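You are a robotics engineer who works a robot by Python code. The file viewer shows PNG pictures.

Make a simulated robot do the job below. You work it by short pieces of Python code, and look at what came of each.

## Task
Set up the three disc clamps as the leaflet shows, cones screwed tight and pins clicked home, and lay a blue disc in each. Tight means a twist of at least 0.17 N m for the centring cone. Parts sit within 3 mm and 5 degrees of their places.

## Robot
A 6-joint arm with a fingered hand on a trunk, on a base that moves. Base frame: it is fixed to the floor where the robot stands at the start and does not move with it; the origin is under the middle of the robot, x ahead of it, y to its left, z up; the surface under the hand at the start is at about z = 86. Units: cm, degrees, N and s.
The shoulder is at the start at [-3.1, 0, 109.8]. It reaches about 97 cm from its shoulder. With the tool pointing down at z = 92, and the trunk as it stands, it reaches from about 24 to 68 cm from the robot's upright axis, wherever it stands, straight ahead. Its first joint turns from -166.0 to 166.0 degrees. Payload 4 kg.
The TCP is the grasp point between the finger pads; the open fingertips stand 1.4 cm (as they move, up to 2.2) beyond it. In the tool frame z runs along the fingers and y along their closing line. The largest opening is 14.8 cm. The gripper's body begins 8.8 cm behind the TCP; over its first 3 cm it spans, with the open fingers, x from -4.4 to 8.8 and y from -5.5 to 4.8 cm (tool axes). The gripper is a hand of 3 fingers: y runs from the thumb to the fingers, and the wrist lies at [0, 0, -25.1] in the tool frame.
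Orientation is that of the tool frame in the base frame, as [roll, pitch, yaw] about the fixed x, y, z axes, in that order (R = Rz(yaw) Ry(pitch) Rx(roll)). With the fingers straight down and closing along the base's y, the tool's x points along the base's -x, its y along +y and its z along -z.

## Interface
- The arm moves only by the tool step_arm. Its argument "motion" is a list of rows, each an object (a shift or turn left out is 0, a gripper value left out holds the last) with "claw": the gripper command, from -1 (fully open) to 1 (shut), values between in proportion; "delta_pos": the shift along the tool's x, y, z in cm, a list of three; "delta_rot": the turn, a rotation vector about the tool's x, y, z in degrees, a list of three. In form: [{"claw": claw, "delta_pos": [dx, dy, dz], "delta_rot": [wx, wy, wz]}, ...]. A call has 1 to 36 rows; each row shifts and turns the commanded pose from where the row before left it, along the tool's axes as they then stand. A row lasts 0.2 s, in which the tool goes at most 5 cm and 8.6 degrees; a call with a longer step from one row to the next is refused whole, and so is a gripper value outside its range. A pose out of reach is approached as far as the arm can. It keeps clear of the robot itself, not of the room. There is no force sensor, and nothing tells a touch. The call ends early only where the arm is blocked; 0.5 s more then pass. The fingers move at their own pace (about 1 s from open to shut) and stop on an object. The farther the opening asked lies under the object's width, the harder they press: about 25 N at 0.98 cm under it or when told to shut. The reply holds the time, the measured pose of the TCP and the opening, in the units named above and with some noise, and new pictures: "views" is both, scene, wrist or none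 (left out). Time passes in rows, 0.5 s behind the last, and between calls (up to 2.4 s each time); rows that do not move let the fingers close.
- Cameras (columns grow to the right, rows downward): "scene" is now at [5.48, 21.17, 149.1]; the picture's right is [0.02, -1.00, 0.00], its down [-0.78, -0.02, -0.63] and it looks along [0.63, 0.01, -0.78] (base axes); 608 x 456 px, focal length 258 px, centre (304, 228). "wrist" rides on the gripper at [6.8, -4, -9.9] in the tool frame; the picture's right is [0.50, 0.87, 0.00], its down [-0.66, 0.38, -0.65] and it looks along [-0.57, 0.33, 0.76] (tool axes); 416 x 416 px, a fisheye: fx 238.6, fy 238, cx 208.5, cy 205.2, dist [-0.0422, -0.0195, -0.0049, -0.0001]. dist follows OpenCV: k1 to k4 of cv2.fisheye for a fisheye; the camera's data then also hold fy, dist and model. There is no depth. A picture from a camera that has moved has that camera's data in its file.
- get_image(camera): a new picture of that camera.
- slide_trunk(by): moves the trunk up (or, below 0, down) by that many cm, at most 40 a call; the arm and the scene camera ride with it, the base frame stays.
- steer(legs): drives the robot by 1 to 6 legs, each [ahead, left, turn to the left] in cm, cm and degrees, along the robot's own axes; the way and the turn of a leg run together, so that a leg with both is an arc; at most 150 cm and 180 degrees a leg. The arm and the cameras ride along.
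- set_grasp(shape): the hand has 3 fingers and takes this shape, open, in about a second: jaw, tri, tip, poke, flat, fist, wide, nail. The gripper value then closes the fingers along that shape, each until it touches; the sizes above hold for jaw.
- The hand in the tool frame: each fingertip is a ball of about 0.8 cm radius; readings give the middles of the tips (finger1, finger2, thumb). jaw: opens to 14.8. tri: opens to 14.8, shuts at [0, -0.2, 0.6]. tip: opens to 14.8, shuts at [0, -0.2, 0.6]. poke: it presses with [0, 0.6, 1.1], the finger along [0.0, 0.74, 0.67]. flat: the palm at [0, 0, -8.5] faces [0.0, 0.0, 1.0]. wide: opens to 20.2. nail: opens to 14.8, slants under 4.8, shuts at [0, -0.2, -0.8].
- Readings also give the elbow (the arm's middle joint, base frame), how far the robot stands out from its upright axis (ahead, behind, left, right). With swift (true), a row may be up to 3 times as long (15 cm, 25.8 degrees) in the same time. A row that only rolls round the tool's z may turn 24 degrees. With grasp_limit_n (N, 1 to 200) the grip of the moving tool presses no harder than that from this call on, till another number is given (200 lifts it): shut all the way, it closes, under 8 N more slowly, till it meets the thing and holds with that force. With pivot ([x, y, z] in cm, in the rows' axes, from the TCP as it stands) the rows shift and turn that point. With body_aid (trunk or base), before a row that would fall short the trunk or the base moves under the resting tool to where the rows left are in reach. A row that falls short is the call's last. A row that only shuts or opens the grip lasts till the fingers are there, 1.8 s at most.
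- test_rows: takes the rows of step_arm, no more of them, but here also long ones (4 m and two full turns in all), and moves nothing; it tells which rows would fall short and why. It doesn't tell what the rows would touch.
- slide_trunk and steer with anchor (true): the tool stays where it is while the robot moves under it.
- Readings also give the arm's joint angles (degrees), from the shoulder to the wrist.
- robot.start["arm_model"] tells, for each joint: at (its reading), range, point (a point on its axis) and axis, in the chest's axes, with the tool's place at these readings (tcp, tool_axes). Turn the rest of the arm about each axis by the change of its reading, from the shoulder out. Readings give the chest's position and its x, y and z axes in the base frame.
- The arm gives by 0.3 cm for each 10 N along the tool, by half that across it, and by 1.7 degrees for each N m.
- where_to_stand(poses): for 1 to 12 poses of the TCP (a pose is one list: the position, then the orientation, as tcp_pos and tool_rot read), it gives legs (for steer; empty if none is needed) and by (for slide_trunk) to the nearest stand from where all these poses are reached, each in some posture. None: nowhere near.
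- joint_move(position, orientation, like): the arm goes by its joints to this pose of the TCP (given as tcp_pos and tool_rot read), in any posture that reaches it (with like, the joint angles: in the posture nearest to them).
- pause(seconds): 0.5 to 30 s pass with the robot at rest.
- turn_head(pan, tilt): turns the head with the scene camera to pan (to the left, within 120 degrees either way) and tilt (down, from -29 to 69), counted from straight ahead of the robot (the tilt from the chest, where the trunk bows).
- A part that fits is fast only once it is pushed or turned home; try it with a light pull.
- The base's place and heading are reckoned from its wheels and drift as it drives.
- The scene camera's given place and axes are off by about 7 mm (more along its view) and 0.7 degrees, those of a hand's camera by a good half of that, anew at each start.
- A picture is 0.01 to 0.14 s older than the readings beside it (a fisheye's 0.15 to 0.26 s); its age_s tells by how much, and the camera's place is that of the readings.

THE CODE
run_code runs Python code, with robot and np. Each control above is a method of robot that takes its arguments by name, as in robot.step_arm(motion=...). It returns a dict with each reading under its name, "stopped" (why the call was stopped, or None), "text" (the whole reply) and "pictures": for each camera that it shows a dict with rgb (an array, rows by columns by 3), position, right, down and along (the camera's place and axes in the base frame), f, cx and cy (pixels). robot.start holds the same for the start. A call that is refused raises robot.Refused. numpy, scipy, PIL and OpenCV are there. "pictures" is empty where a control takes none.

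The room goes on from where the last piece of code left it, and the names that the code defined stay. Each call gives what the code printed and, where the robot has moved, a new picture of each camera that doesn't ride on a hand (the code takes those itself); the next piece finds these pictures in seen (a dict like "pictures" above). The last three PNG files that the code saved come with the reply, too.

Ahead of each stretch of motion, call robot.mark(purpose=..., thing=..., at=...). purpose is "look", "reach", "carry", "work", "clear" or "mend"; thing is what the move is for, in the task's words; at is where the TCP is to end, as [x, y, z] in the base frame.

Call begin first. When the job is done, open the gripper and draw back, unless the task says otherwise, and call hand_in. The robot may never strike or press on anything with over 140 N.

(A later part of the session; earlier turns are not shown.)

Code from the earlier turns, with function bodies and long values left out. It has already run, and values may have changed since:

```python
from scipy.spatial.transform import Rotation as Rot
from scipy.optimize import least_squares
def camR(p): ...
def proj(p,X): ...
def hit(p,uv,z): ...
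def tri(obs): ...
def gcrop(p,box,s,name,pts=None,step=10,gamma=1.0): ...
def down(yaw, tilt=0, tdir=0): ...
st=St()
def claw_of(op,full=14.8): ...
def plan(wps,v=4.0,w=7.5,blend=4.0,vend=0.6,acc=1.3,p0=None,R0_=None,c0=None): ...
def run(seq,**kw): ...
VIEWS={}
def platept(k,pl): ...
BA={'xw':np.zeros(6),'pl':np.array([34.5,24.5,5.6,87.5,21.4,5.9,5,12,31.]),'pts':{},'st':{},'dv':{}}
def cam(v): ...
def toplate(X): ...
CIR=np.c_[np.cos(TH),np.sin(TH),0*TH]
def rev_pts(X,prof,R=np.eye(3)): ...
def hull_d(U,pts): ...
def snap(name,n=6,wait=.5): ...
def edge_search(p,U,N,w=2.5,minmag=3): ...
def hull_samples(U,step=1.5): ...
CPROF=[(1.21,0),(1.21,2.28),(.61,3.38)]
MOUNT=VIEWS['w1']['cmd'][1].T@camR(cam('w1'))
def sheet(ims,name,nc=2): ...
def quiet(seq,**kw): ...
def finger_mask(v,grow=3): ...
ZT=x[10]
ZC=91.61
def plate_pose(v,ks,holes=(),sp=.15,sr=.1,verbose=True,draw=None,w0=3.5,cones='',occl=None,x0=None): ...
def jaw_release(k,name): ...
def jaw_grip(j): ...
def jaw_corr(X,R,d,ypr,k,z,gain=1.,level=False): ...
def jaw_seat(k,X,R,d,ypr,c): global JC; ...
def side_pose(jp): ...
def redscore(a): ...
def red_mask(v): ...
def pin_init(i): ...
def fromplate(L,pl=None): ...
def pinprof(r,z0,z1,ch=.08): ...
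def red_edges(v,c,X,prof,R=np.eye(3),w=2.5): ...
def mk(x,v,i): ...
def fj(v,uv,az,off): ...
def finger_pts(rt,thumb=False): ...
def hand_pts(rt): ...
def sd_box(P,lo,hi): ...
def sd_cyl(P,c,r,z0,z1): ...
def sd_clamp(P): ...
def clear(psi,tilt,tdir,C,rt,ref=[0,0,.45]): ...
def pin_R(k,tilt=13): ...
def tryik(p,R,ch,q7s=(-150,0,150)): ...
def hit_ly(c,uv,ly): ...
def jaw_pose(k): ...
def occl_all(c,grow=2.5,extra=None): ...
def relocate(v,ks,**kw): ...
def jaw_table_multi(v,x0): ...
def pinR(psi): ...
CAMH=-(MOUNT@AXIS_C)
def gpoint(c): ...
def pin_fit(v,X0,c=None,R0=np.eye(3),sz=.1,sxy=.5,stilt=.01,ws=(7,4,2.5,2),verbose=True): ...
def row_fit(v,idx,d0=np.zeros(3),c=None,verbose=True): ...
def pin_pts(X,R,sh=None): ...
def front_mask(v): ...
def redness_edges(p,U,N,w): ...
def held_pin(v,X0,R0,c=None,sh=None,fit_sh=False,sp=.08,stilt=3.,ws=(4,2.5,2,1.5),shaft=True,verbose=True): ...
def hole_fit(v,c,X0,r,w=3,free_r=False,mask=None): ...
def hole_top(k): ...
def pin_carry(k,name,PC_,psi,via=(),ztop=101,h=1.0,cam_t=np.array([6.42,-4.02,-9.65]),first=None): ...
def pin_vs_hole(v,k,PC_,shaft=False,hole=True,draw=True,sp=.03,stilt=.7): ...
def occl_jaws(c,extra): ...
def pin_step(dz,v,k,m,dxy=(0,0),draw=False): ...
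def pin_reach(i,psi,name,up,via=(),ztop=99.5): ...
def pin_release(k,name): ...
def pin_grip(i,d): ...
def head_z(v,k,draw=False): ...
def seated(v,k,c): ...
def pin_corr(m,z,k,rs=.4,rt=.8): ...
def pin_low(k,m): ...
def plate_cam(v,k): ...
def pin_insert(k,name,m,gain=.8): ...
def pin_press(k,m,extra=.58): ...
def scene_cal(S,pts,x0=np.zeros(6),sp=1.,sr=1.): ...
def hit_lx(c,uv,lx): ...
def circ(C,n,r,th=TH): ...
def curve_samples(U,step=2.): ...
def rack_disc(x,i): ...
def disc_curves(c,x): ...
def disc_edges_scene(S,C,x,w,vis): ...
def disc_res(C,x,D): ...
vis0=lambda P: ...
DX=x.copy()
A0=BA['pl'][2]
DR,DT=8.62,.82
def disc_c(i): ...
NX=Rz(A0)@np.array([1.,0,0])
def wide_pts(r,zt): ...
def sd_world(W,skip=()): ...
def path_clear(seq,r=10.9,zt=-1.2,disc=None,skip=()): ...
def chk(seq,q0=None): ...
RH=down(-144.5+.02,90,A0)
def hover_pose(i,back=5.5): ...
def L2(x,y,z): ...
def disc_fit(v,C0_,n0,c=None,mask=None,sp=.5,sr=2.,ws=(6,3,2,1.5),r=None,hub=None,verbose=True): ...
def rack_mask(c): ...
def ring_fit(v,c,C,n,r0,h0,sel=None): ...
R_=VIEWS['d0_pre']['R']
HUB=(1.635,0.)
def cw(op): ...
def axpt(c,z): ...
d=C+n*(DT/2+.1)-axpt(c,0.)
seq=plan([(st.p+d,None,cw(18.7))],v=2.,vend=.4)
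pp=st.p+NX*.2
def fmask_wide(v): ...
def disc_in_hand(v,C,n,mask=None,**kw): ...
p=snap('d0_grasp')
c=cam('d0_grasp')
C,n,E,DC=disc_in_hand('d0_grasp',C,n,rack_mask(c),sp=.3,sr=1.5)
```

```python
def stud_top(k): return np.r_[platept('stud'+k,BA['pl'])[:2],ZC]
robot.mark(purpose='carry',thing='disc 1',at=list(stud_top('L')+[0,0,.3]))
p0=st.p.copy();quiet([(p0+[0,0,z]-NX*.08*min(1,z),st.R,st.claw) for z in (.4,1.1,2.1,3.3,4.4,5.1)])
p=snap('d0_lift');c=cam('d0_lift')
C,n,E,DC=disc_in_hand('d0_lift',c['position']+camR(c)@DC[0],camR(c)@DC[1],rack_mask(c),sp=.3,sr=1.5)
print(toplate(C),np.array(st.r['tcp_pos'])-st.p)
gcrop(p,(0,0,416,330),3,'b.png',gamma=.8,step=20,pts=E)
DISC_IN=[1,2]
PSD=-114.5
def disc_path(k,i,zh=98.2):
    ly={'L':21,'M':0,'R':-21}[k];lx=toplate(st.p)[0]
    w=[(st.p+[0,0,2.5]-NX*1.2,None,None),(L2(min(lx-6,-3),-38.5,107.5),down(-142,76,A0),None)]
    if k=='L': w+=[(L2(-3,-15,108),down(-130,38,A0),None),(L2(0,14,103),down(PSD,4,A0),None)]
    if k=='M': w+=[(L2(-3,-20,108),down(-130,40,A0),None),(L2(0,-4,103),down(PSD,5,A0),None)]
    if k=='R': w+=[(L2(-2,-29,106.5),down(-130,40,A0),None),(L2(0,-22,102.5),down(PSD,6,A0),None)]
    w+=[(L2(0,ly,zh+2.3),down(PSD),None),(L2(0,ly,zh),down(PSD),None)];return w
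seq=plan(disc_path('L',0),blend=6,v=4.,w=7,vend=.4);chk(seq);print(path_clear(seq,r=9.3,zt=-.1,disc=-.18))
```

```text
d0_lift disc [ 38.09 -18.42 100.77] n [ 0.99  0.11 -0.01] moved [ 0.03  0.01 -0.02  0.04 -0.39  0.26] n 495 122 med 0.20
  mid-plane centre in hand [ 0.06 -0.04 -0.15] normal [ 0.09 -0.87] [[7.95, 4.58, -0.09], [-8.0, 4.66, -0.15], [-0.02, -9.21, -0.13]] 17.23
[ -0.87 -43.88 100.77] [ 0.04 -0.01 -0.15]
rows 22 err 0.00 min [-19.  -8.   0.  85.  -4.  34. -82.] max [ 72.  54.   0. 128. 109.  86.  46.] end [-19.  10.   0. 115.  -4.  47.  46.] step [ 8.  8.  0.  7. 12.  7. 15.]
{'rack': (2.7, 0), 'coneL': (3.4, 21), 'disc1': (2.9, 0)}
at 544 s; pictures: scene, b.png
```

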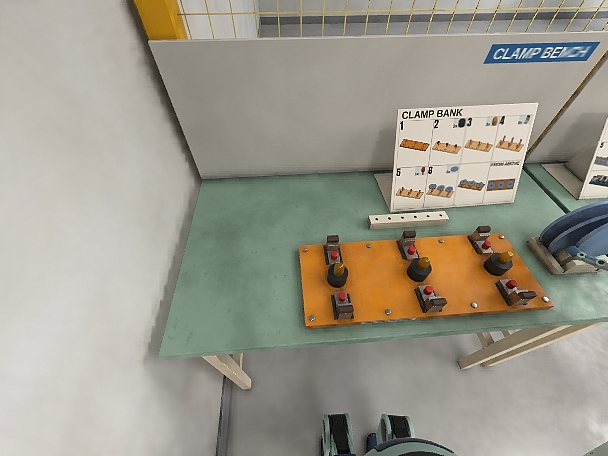

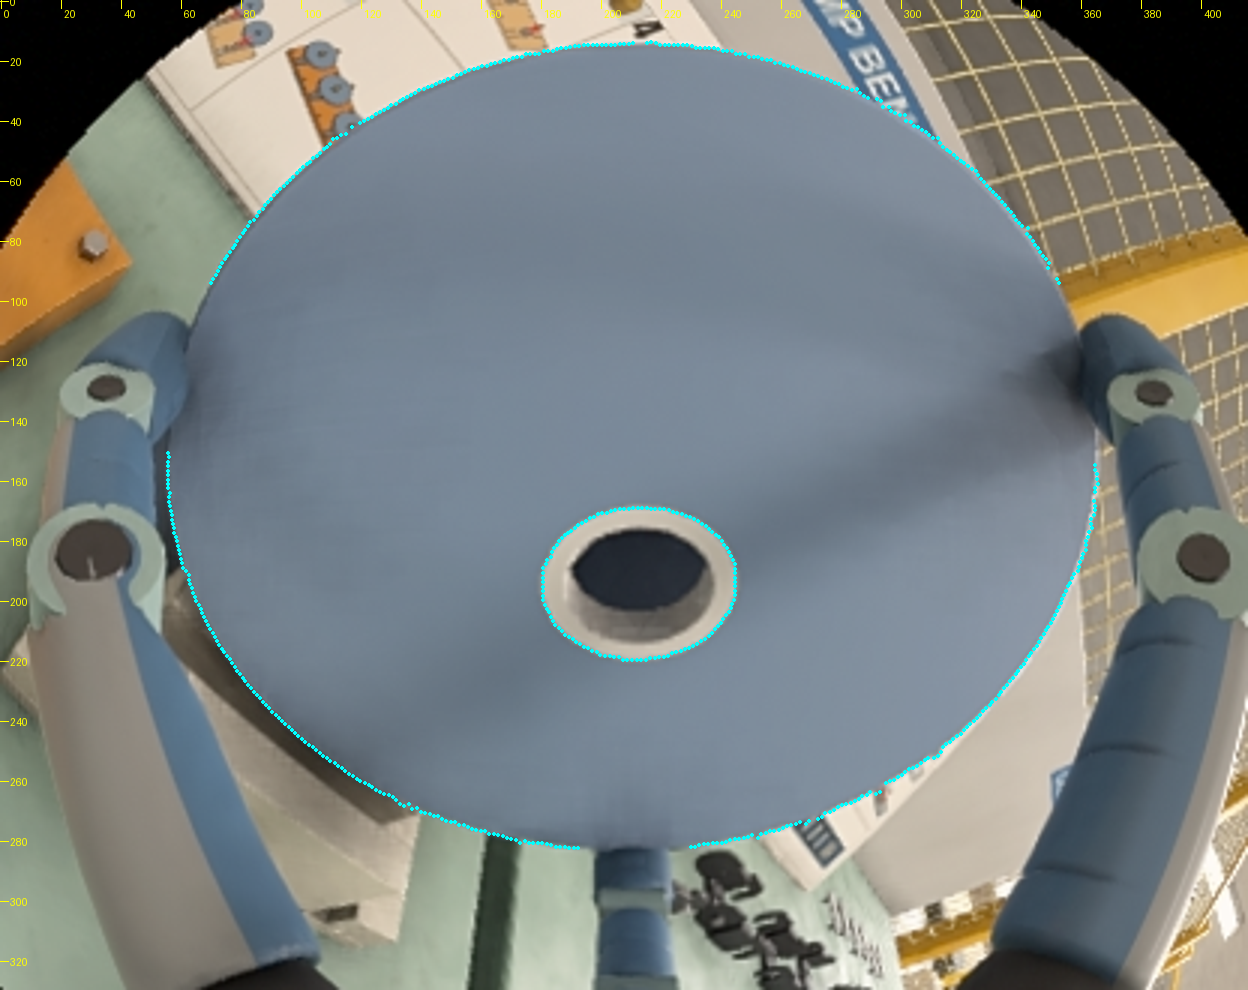

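```python
seq=plan(disc_path('L',0,96.2),blend=6,v=4.,w=7,vend=.4);chk(seq);print(path_clear(seq,r=9.3,zt=-.1,disc=-.18))
run(seq)
p=snap('L_dh');c=cam('L_dh')
C,n,E,DC=disc_in_hand('L_dh',c['position']+camR(c)@DC[0],camR(c)@DC[1],sp=.3,sr=1.5)
print(C-stud_top('L'))
gcrop(p,(0,0,416,360),3,'b.png',gamma=.8,step=20,pts=np.vstack([E,proj(c,stud_top('L')+[0,0,3.38]+CIR*.61)]))
```

```text
rows 22 err 0.00 min [-19.  -8.   0.  85.  -4.  34. -82.] max [ 72.  54.   0. 128. 109.  86.  46.] end [-19.  12.   0. 116.  -4.  44.  46.] step [ 8.  8.  0.  8. 12.  7. 15.]
{'rack': (2.7, 0), 'coneL': (1.8, 21), 'jawsL': (3.0, 21), 'disc1': (2.9, 0)}
t 548.8 tcp [32.79, 46.34, 95.91] err [ 0.08  0.1  -0.29] roterr [ 0.08  0.18 -0.1 ] open 17.23 q [-19.0, 12.1, 0.0, 116.1, -3.9, 43.6, 46.2] stopped None
L_dh disc [32.86 46.52 96.35] n [-0.02  0.01 -1.  ] moved [ 0.1   0.03 -0.17 -0.12  0.18  0.  ] n 477 121 med 0.18
  mid-plane centre in hand [0.12 0.04 0.03] normal [-0.1  -0.98] [[8.1, 4.67, -0.04], [-7.97, 4.64, -0.12], [0.0, -9.11, -0.13]] 17.23
[0.15 0.27 4.74]
at 549 s; pictures: scene, b.png
```

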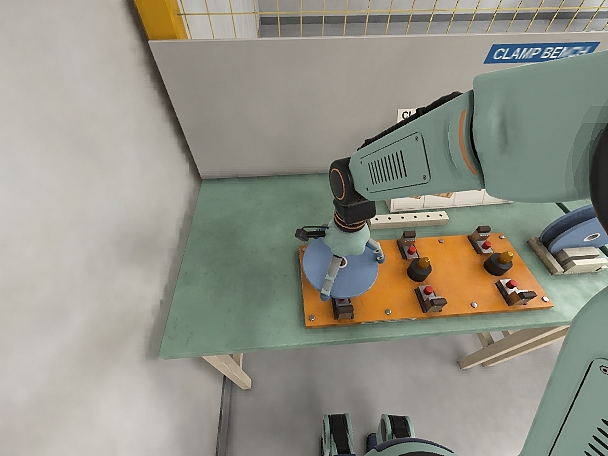

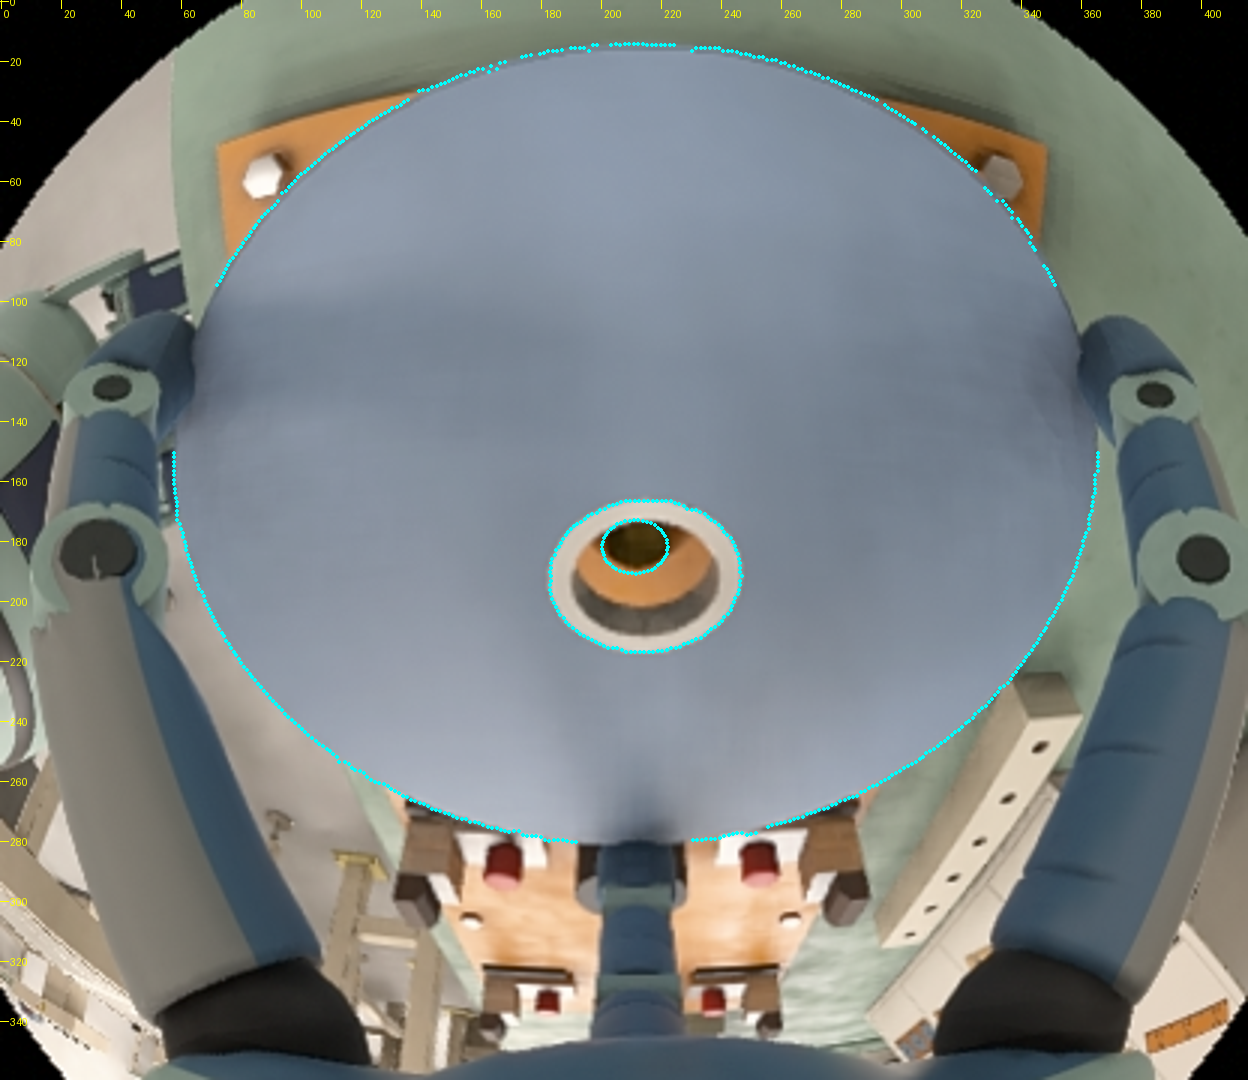

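```python
def disc_vs_cone(v,k,DC,draw=True):
    c0=cam(v);C,n,E,DCn=disc_in_hand(v,c0['position']+camR(c0)@DC[0],camR(c0)@DC[1],sp=.15,sr=1.,ws=(3,2,1.5),verbose=False)
    U=np.vstack([proj(c0,circ(C,n,DR)),proj(c0,circ(C+n*DT,n,DR))])
    try: c=plate_pose(v,'',sr=.12,sp=.12,occl=lambda P:hull_d(U,P)>3)
    except Exception as e: print('no plate',e);c=c0
    Q=camR(c)@camR(c0).T;C=c['position']+Q@(C-c0['position']);n=Q@n
    X=stud_top(k);x=np.zeros(2);B1=proj(c,circ(C,n,1.23));B2=proj(c,circ(C+n*DT,n,1.23));EC=np.zeros((0,2))
    above=lambda P:np.array([hit(c,u,C[2])[:2] for u in P])
    for w in (4,2.5,2):
        P,N=hull_samples(proj(c,rev_pts(X+np.r_[x,0],CPROF)),1.5)
        vis=(hull_d(B1,P)<-2)&(hull_d(B2,P)<-2)
        if C[2]<X[2]+3.3:
            Up=proj(c,rev_pts(X+np.r_[x,0],[(r_,z_) for r_,z_ in [(np.interp(C[2]-X[2],[0,2.28,3.38],[1.21,1.21,.61]),C[2]-X[2])]+[q for q in CPROF if q[1]>C[2]-X[2]]]))
            vis=(np.abs(hull_d(Up,P))<.3)&(np.abs(hull_d(B1,P))>2)&(np.abs(hull_d(proj(c,circ(C,n,HUB[0])),P))>1.5)
        if vis.sum()<5: break
        EC,ok=edge_search(VIEWS[v],P[vis],N[vis],w);EC=EC[ok]
        s=least_squares(lambda x:np.r_[hull_d(proj(c,rev_pts(X+np.r_[x,0],CPROF)),EC)/.6,x/.15],x,loss='cauchy');x=s.x
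    bot=C+n*DT;d=bot-(X+np.r_[x,0]);print('  cone seen off',x,len(EC),'| disc bottom - seat',d,'tilt',np.degrees(-n[:2]))
    if draw: gcrop(VIEWS[v],(160,140,265,250),8,'a.png',gamma=.7,step=10,pts=EC)
    return dict(d=d,n=n,bot=bot,DC=DCn,c=c)
def disc_corr(m,z,level=.8):
    Q=Rot.from_rotvec(np.cross(m['n'],[0,0,-1.])*level).as_matrix();bn=m['bot']+np.r_[-m['d'][:2],z-m['d'][2]]
    return bn+Q@(st.p-m['bot']),Q@st.R
m=disc_vs_cone('L_dh','L',DC)
assert np.abs(m['d'][:2]).max()<.6
p1,R1=disc_corr(m,2.55);z0=st.p[2]
quiet([(np.r_[p1[:2],z],R1,st.claw) for z in (z0-.25,z0*.4+p1[2]*.6,p1[2])])
snap('L_dl');m=disc_vs_cone('L_dl','L',m['DC'])
```

```text
mid-plane centre in hand [0.12 0.04 0.03] normal [-0.1  -0.98] [[8.1, 4.67, -0.04], [-7.97, 4.64, -0.12], [0.0, -9.11, -0.13]] 17.23
plate_pose L_dh [ 0.02 -0.05  0.03 -0.01 -0.32  0.03] +- [0.08 0.04 0.05] n 0 54 0 med 0.15 []
  cone seen off [-0.01  0.02] 25 | disc bottom - seat [0.1  0.19 3.95] tilt [ 1.25 -0.48]
  mid-plane centre in hand [0.15 0.05 0.  ] normal [-0.28 -0.92] [[8.1, 4.67, -0.04], [-7.97, 4.64, -0.12], [0.0, -9.11, -0.13]] 17.29
plate_pose L_dl [-0.03  0.07 -0.03  0.03 -0.28  0.01] +- [0.07 0.04 0.04] n 0 62 0 med 0.16 []
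  cone seen off [ 0.06 -0.3 ] 15 | disc bottom - seat [-0.04  0.35  2.6 ] tilt [0.31 0.15]
at 551 s; pictures: scene, a.png
```

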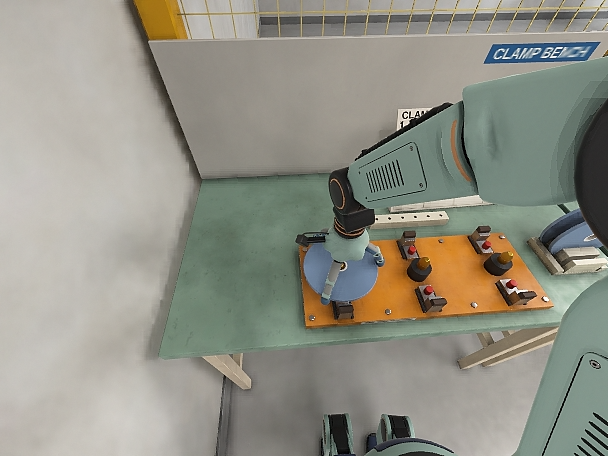

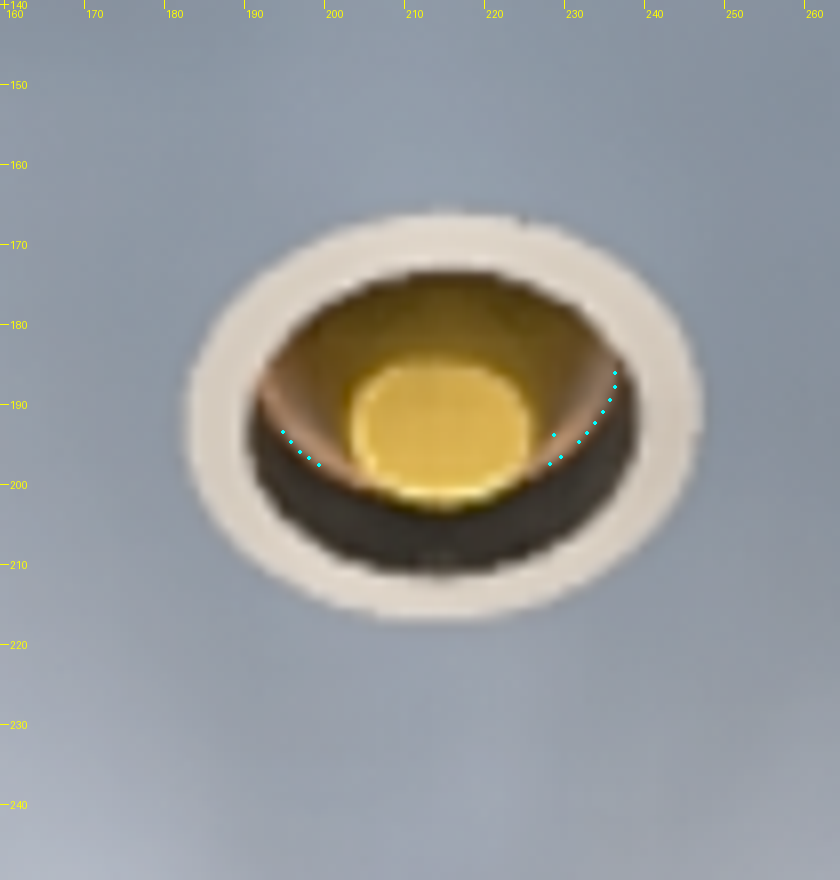

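```python
def disc_vs_cone(v,k,DC,draw=True):
    c0=cam(v);C,n,E,DCn=disc_in_hand(v,c0['position']+camR(c0)@DC[0],camR(c0)@DC[1],sp=.15,sr=1.,ws=(3,2,1.5),verbose=False)
    U=np.vstack([proj(c0,circ(C,n,DR)),proj(c0,circ(C+n*DT,n,DR))])
    try: c=plate_pose(v,'',sr=.12,sp=.12,occl=lambda P:hull_d(U,P)>3)
    except Exception as e: print('no plate',e);c=c0
    Q=camR(c)@camR(c0).T;C=c['position']+Q@(C-c0['position']);n=Q@n
    X=stud_top(k);x=np.zeros(2);B1=proj(c,circ(C,n,1.23));EC=np.zeros((0,2));top=lambda x:proj(c,X+np.r_[x,3.38]+CIR*.6)
    for w in (4,2.5,2):
        P,N=hull_samples(top(x),1.5);vis=np.ones(len(P),bool) if C[2]<X[2]+3.5 else (hull_d(B1,P)<-2)&(N[:,1]>.3)
        if vis.sum()<5: break
        EC,ok=edge_search(VIEWS[v],P[vis],N[vis],w);EC=EC[ok]
        s=least_squares(lambda x:np.r_[hull_d(top(x),EC)/.6,x/.15],x,loss='cauchy');x=s.x
    bot=C+n*DT;d=bot-(X+np.r_[x,0]);print('  cone seen off',x,len(EC),'| disc bottom - seat',d,'tilt',np.degrees(-n[:2]),'tcp-cmd',np.array(st.r['tcp_pos'])-st.p)
    if draw: gcrop(VIEWS[v],(160,140,265,250),8,'a.png',gamma=.7,step=10,pts=EC)
    return dict(d=d,n=n,bot=bot,DC=DCn,c=c)
m=disc_vs_cone('L_dl','L',m['DC'])
assert np.abs(m['d'][:2]).max()<.2
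p1,R1=disc_corr(m,.0,level=.5);z0=st.p[2]
quiet([(np.r_[p1[:2],z0+(p1[2]-z0)*f],R1,st.claw) for f in (.1,.24,.42,.62,.8,.93,1.02)])
snap('L_ds');m=disc_vs_cone('L_ds','L',m['DC'])
gcrop(VIEWS['L_ds'],(0,0,416,360),3,'b.png',gamma=.8,step=20)
```

```text
mid-plane centre in hand [0.15 0.05 0.  ] normal [-0.28 -0.92] [[8.1, 4.67, -0.04], [-7.97, 4.64, -0.12], [0.0, -9.11, -0.13]] 17.29
plate_pose L_dl [-0.03  0.07 -0.03  0.03 -0.28  0.01] +- [0.07 0.04 0.04] n 0 62 0 med 0.16 []
  cone seen off [-0.01 -0.02] 45 | disc bottom - seat [0.03 0.07 2.6 ] tilt [0.31 0.15] tcp-cmd [ 0.01 -0.01 -0.21]
  mid-plane centre in hand [ 0.15  0.01 -0.03] normal [-0.09 -1.02] [[8.09, 4.57, -0.18], [-7.98, 4.61, -0.14], [0.05, -9.19, -0.09]] 17.29
plate_pose L_ds [-0.03  0.09 -0.07 -0.01 -0.2  -0.  ] +- [0.07 0.03 0.03] n 0 87 0 med 0.16 []
  cone seen off [-0.03 -0.03] 50 | disc bottom - seat [0.02 0.07 0.17] tilt [ 0.07 -0.21] tcp-cmd [ 0.13 -0.01  0.06]
at 553 s; pictures: scene, a.png, b.png
```

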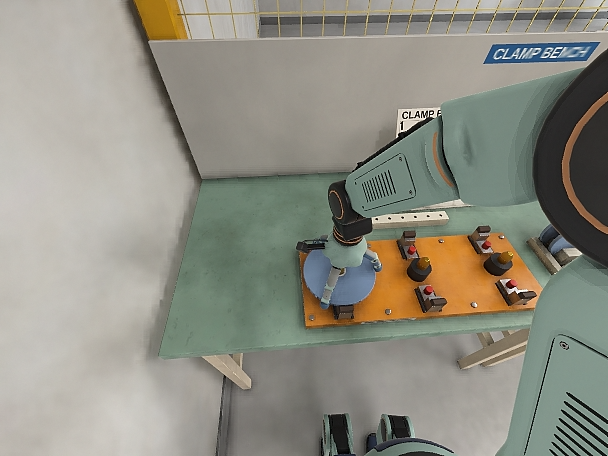

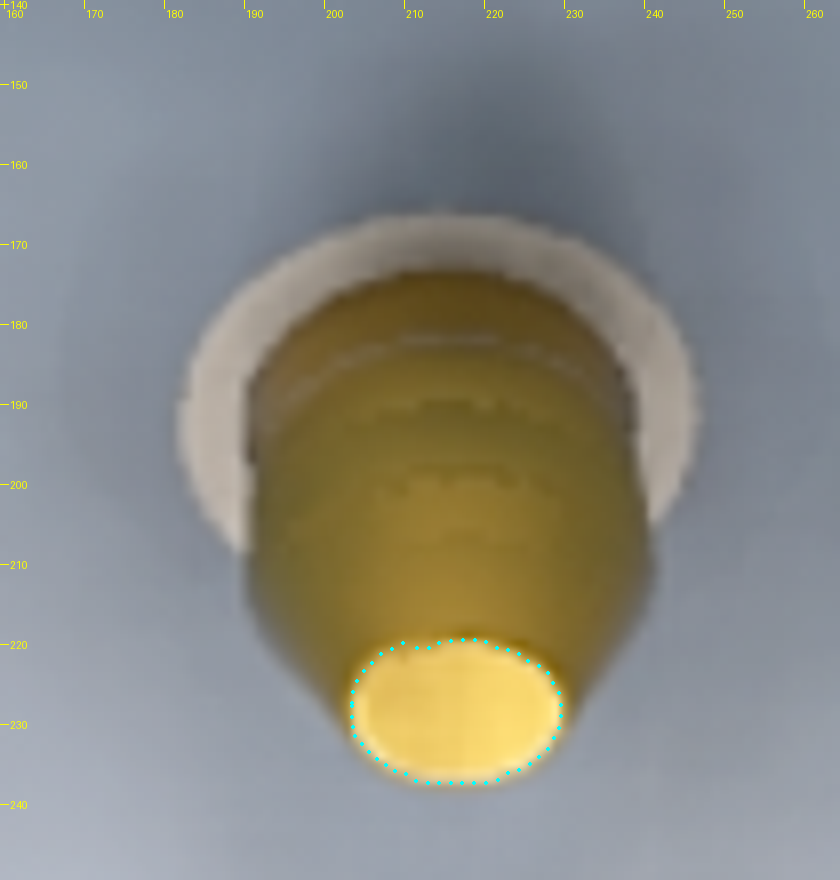

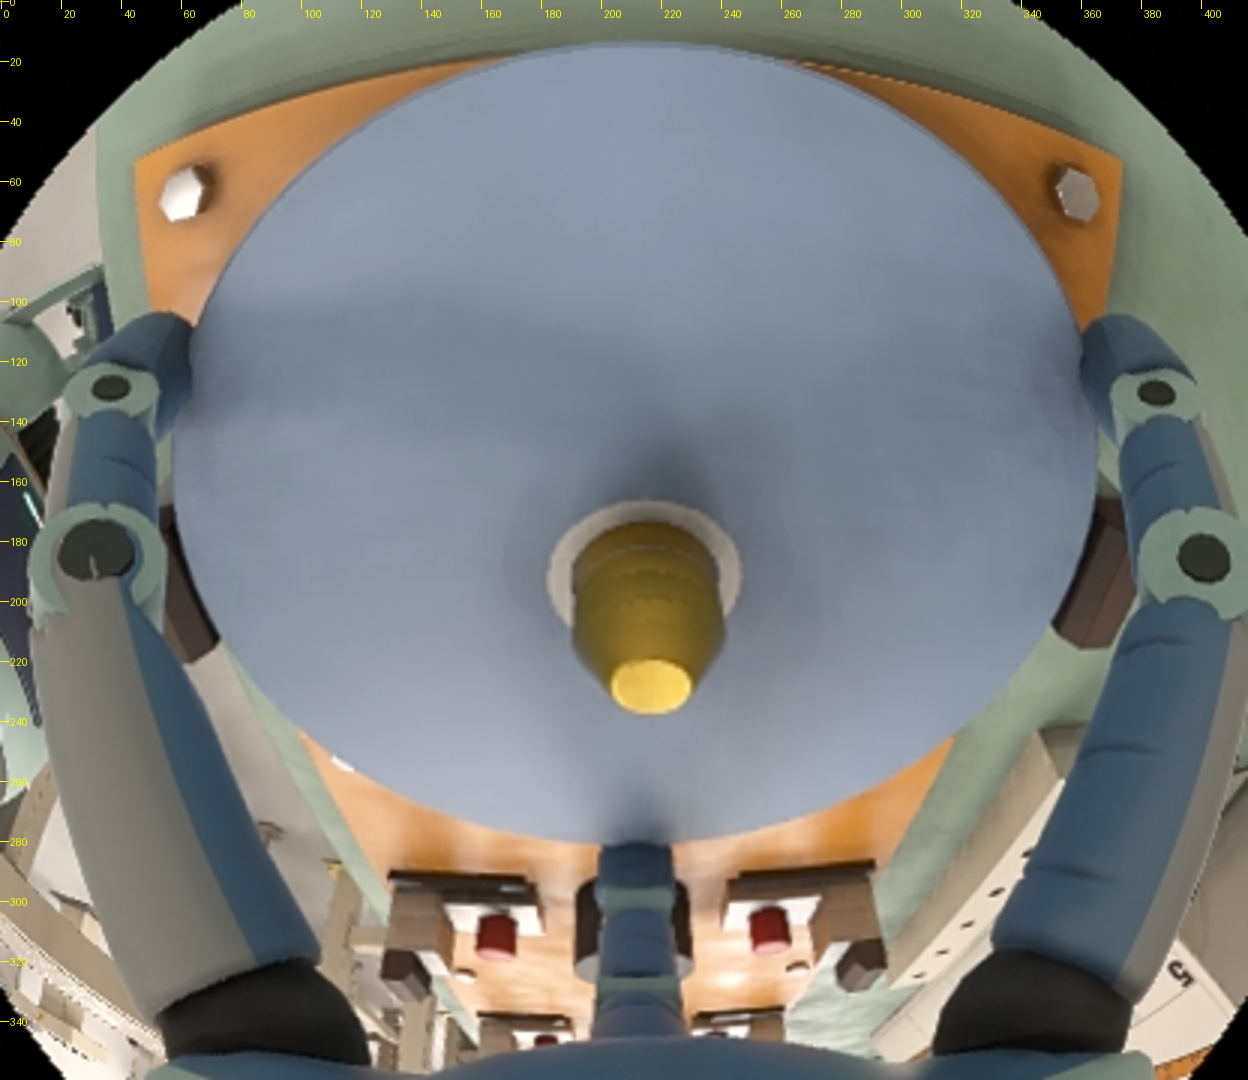

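```python
def disc_release(k,name,m):
    robot.mark(purpose='clear',thing=name,at=[st.p[0],st.p[1],101])
    quiet([(st.p+[0,0,.1],st.R,cw(17.6)),(st.p+[0,0,.2],st.R,cw(18.8))])
    v=k+'_dr';snap(v);c0=cam(v);C0_=stud_top(k)+[0,0,DT+.1];U=proj(c0,circ(C0_,np.array([0,0,-1.]),DR+.2))
    c=plate_pose(v,'',sr=.12,sp=.12,occl=lambda P:hull_d(U,P)>3)
    Uc=proj(c,rev_pts(stud_top(k),[(1.25,.9),(1.25,2.3),(.65,3.4)]));fm=fmask_wide(v)
    C,n,E=disc_fit(v,C0_,np.array([0,0,-1.]),c,mask=fm,sp=.1,sr=.5,ws=(3,2,1.5))
    print('  top face - spacer top',C-stud_top(k),'tilt',np.degrees(-n[:2]));gcrop(VIEWS[v],(0,0,416,360),3,'b.png',gamma=.8,step=20,pts=E);return c
c=disc_release('L','disc 1',m)
# bore depth from the earlier picture
v='L_dh';c0=cam(v);C,n,E,_=disc_in_hand(v,c0['position']+camR(c0)@DC[0],camR(c0)@DC[1],verbose=False)
ring_fit(v,c0,C,n,1.23,0.);x=[.82]
for w in (3,2):
    P,N=hull_samples(proj(c0,circ(C+n*x[0],n,1.235)));mm=N[:,1]>.75;E,ok=edge_search(VIEWS[v],P[mm],N[mm],w)
    x=least_squares(lambda x:hull_d(proj(c0,circ(C+n*x[0],n,1.235)),E[ok]),x).x
print('bore depth',x)
sheet([gcrop(VIEWS[v],(165,145,265,250),7,None,gamma=.7,step=10) for v in('L_ds','L_dr')],'a.png')
```

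```text
plate_pose L_dr [-0.02  0.03  0.01  0.01 -0.13  0.  ] +- [0.07 0.03 0.03] n 0 97 0 med 0.13 []
L_dr disc [32.71 46.32 92.58] n [-0. -0. -1.] moved [-0.    0.07  0.05 -0.01  0.08  0.  ] n 490 0 med 0.12
  top face - spacer top [-0.    0.07  0.97] tilt [0.08 0.01]
  mid-plane centre in hand [0.12 0.04 0.03] normal [-0.1  -0.98] [[8.1, 4.67, -0.04], [-7.97, 4.64, -0.12], [0.0, -9.11, -0.13]] 18.98
ring r,h,side [ 1.25  0.02 -0.01] 0.10846796845203244
bore depth [0.81]
at 554 s; pictures: scene, b.png, a.png
```

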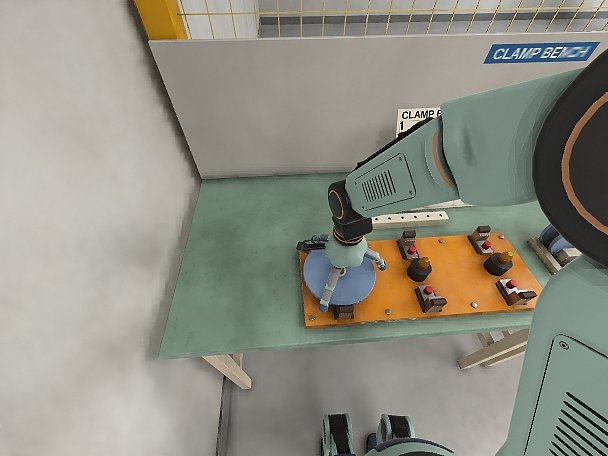

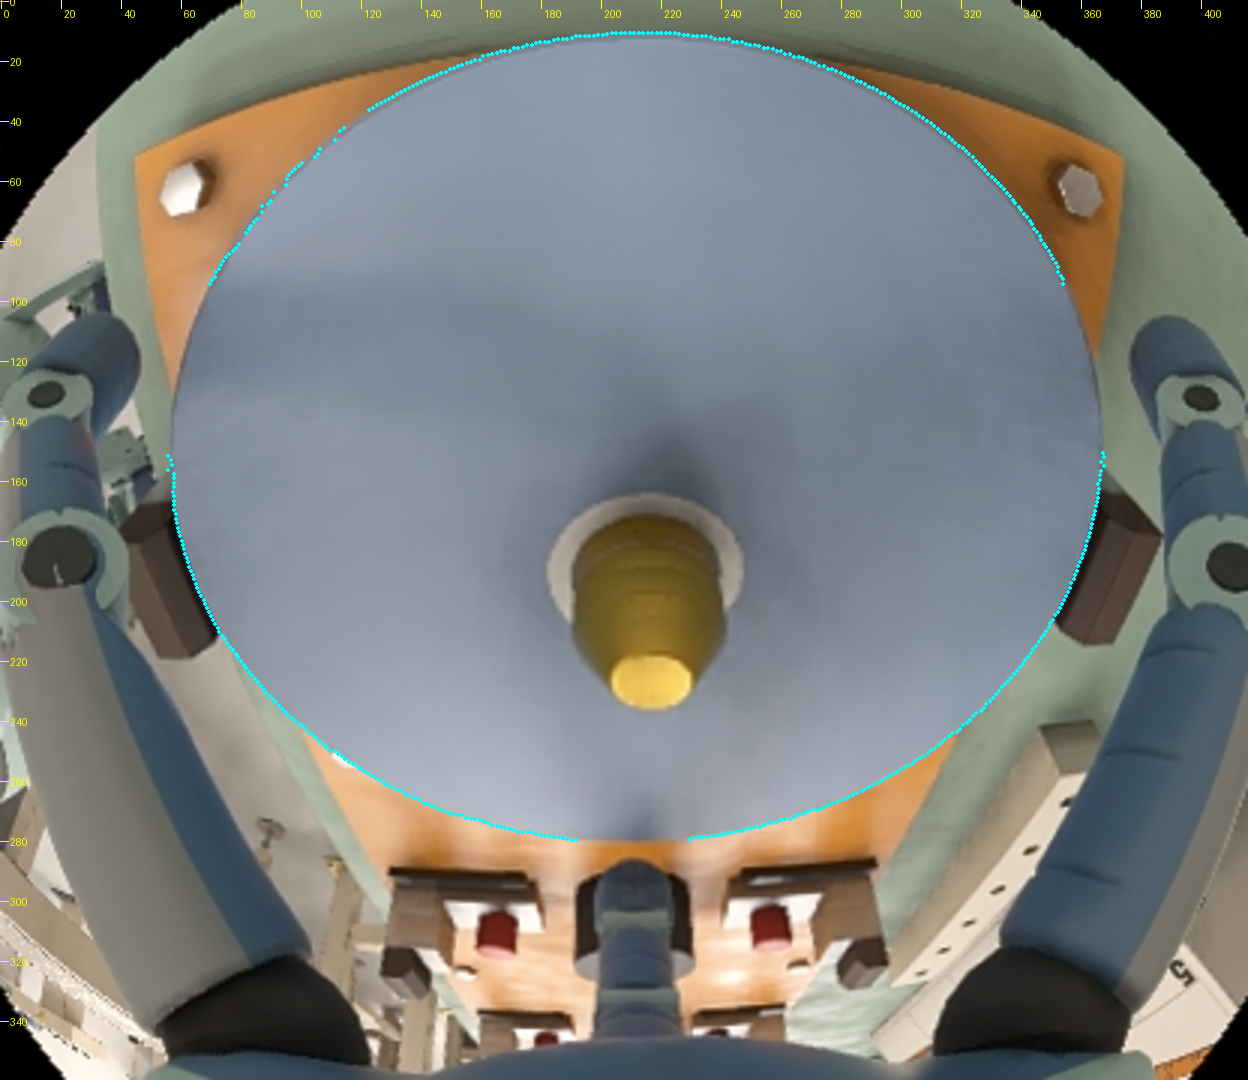

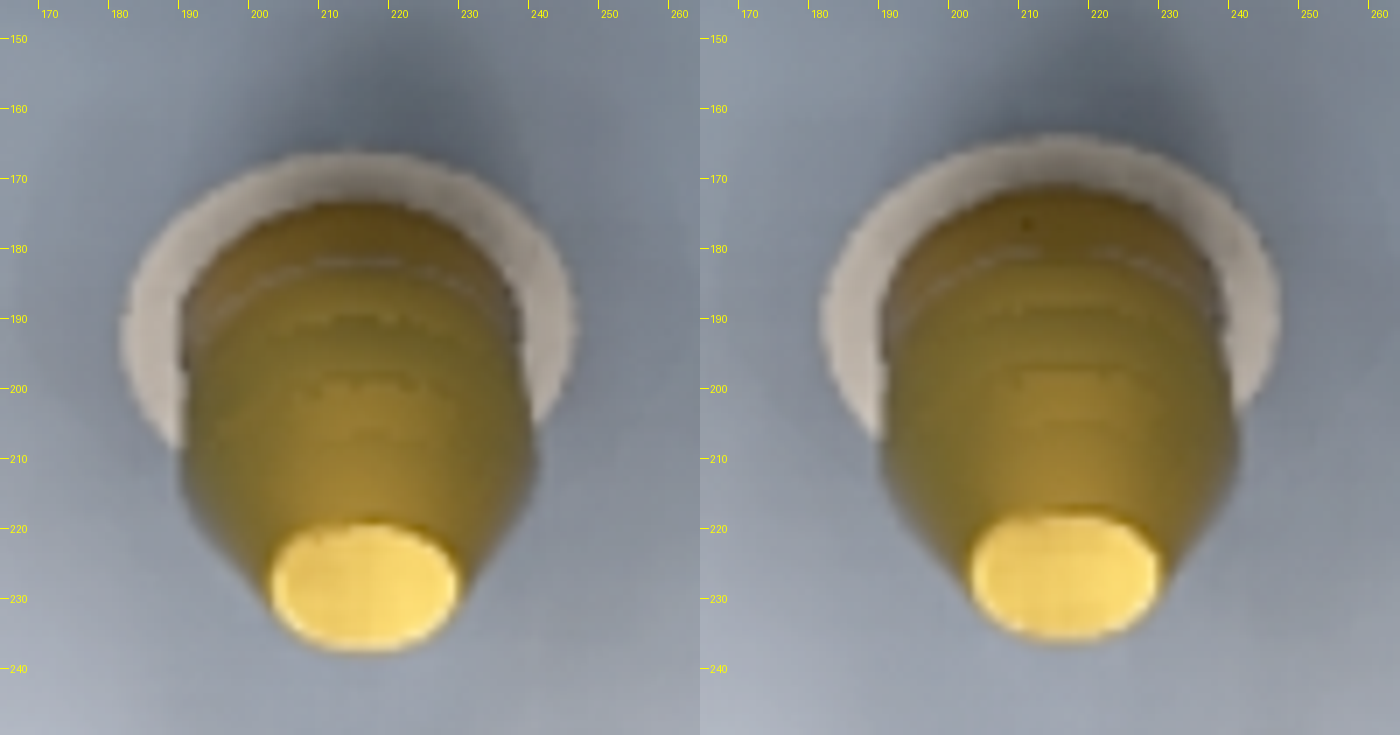

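```python
def disc_height(v,k,c):
    X=stud_top(k);x=np.array([0,0,.9,1.635,.6,8.62]);up=np.array([0,0,-1.]);p=VIEWS[v];fm=fmask_wide(v)
    f1=lambda x:proj(c,X+np.r_[x[:2],x[2]]+CIR*x[3]);f2=lambda x:proj(c,X+np.r_[x[:2],3.38]+CIR*x[4]);f3=lambda x:proj(c,circ(X+np.r_[x[:2],x[2]],up,x[5]))
    for w in (3,2,1.5):
        Uc=proj(c,rev_pts(X+np.r_[x[:2],0],[(1.21,x[2])]+CPROF[1:]))
        P,N=hull_samples(f1(x),1.5);m=hull_d(Uc,P)>2.5;E1,ok=edge_search(p,P[m],N[m],w);E1=E1[ok]
        P,N=hull_samples(f2(x),1.5);E2,ok=edge_search(p,P,N,w);E2=E2[ok]
        P,N=hull_samples(f3(x),4);m=fm(P)&(P[:,1]>100);E3,ok=edge_search(p,P[m],N[m],w);E3=E3[ok]
        s=least_squares(lambda x:np.r_[hull_d(f1(x),E1),hull_d(f2(x),E2),hull_d(f3(x),E3)*.7],x,loss='cauchy',f_scale=.4);x=s.x
    print(v,'axis off',x[:2],'top face over spacer %.2f'%x[2],'radii',x[3:]);return x
disc_height('L_dr','L',c)
```

```text
L_dr axis off [-0.   -0.03] top face over spacer 0.91 radii [1.65 0.56 8.66]
at 554 s; pictures: none, as the robot has not moved
```

```python
DR=8.66;HUB=(1.645,0.);DISC_ON=['L']
X,res=tri([(cam('d0_pre'),(125.5,134.5)),(cam('d0_at'),(94.5,175.3)),(cam('d0_grasp'),(94.3,175.3))]);print('divider back-left top corner',toplate(X),res)
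X,res=tri([(cam('d0_pre'),(192.5,216)),(cam('d0_at'),(189.5,267))]);print('divider back-right top corner',toplate(X),res)
print(hit_lx(cam('d0_at'),(94.5,175.3),-1.1),hit_lx(cam('d0_at'),(189.5,267),-1.1))
def disc_reach_path(i,k):
    ly={'L':21,'M':0}[k];w=[(st.p+[0,0,6.5],None,None)]
    w+=[(L2(-2,ly-12,105.5),down(-122,14,A0),None)]
    if k=='L': w+=[(L2(-5,-20,108),down(-133,45,A0),None)]
    w+=[(L2(-8+3.6*i*.6,-37,105),down(-142,78,A0),cw(19.2)),(hover_pose(i,7.5)+[0,0,1.5],RH,None),(hover_pose(i,5.)+[0,0,.1+.3*(i==2)],RH,None)];return w
seq=plan(disc_reach_path(1,'L'),blend=6,v=4.4,w=8,vend=.4);chk(seq);print(path_clear(seq[3:],r=10.4,zt=-.85))
```

```text
divider back-left top corner [ -1.52 -39.5   91.49] [array([-0.9, -0.7]), array([2. , 0.9]), array([-0.8,  0.2])]
divider back-right top corner [ -1.02 -48.54  91.11] [array([-0.9, -0.1]), array([1.2, 0.1])]
[ -1.1  -39.5   91.07] [ -1.1  -48.4   91.11]
rows 22 err 0.00 min [-19. -12.   0.  83.  -6.  33. -87.] max [ 71.  61.   0. 131. 109.  88.  48.] end [ 68.  61.   0.  83. 109.  87. -86.] step [10.  9.  0.  7. 14.  8. 19.]
{'table': (3.8, 18), 'rack': (2.2, 18)}
at 554 s; pictures: none, as the robot has not moved
```

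```python
def disc_reach(i,k,name):
    robot.mark(purpose='reach',thing=name,at=list(disc_c(i)))
    seq=plan(disc_reach_path(i,k),blend=6,v=4.4,w=7.6,vend=.4);chk(seq);run(seq)
    v='d%d_pre'%i;p=snap(v);c=cam(v);C,n=rack_disc(DX,i)
    V=np.array([fromplate([a,b,z]) for a in(-2.5,DX[0]+3.6*i) for b in(-48.5,-39.3) for z in(ZT,91.3)]+[fromplate([a,b,z]) for a in(-2.5,DX[0]+3.6*i) for b in(-50.7,-36.9) for z in(ZT,88.8)])
    global RV;RV=V;U=proj(c,V)
    C,n,E=disc_fit(v,C+[-.1,-.15,-.05],n,c,mask=lambda P:hull_d(U,P)>3,hub=HUB,ws=(5,3,2,1.5))
    print(toplate(C),np.degrees(np.arctan2(n[1],n[0])),np.degrees(n[2]))
    gcrop(p,(0,0,416,416),3,'b.png',gamma=.8,step=20,pts=E);return C,n,c
C,n,c=disc_reach(1,'L','disc 2')
```

```text
rows 23 err 0.00 min [-19. -12.   0.  83.  -6.  33. -87.] max [ 71.  61.   0. 131. 109.  88.  48.] end [ 68.  61.   0.  83. 109.  87. -86.] step [10.  8.  0.  7. 14.  7. 19.]
t 559.0 tcp [37.25, -18.57, 95.79] err [ 0.16 -0.13 -0.22] roterr [-0.2  -0.02 -0.12] open 19.15 q [67.4, 60.9, 0.0, 82.5, 109.0, 87.1, -86.2] stopped None
d1_pre disc [ 41.58 -18.04  95.58] n [ 1.    0.1  -0.01] moved [ 0.03  0.11 -0.03 -0.04  0.46  0.29] n 350 95 med 0.23
[  2.64 -43.84  95.58] 5.659391731538645 -0.4592517381208388
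at 560 s; pictures: scene, b.png
```

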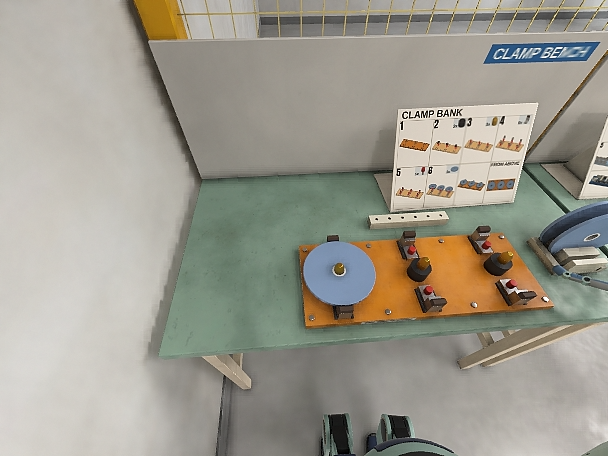

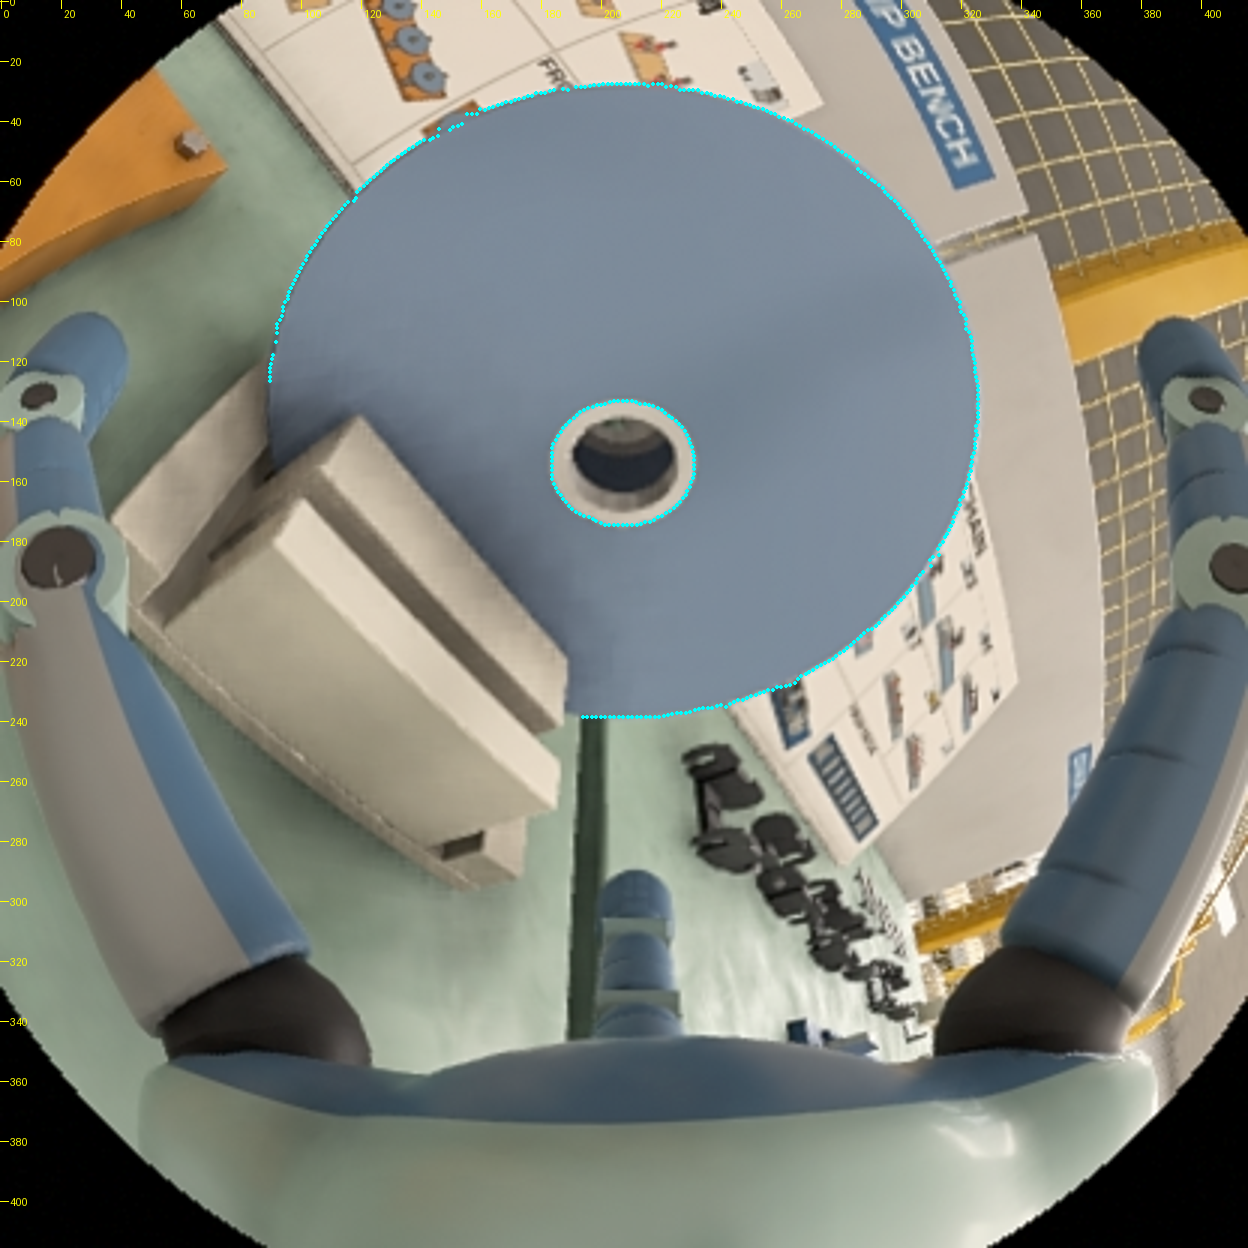

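```python
def disc_grip(i,C,n,c,up=0.,R=None):
    d=C+n*(DT/2+.38)+[0,0,up]-axpt(c,0.);print(d);R=st.R if R is None else R
    seq=plan([(st.p+d,R,cw(18.7+up))],v=2.,vend=.4);pp=seq[-1][0]
    quiet(seq+[(pp,R,cw(18.0)),(pp,R,cw(17.3)),(pp,R,cw(16.5))])
    v='d%d_grasp'%i;p=snap(v);c=cam(v);U=proj(c,RV)
    C,n,E,DC=disc_in_hand(v,C+[0,0,up],n,lambda P:hull_d(U,P)>3,sp=.3,sr=1.5)
    gcrop(p,(0,0,416,360),3,'b.png',gamma=.8,step=20,pts=E);return DC
DC=disc_grip(1,C,n,c)
```

```text
[ 5.21  0.37 -0.43]
d1_grasp disc [ 41.73 -18.18  95.56] n [ 0.99  0.1  -0.02] moved [ 0.15 -0.13 -0.02 -0.05  0.86  0.29] n 368 123 med 0.19
  mid-plane centre in hand [ 0.02  0.1  -0.19] normal [-0.7  -0.97] [[8.11, 4.61, -0.11], [-8.06, 4.66, -0.15], [-0.03, -9.07, 0.07]] 17.23
at 563 s; pictures: scene, b.png
```

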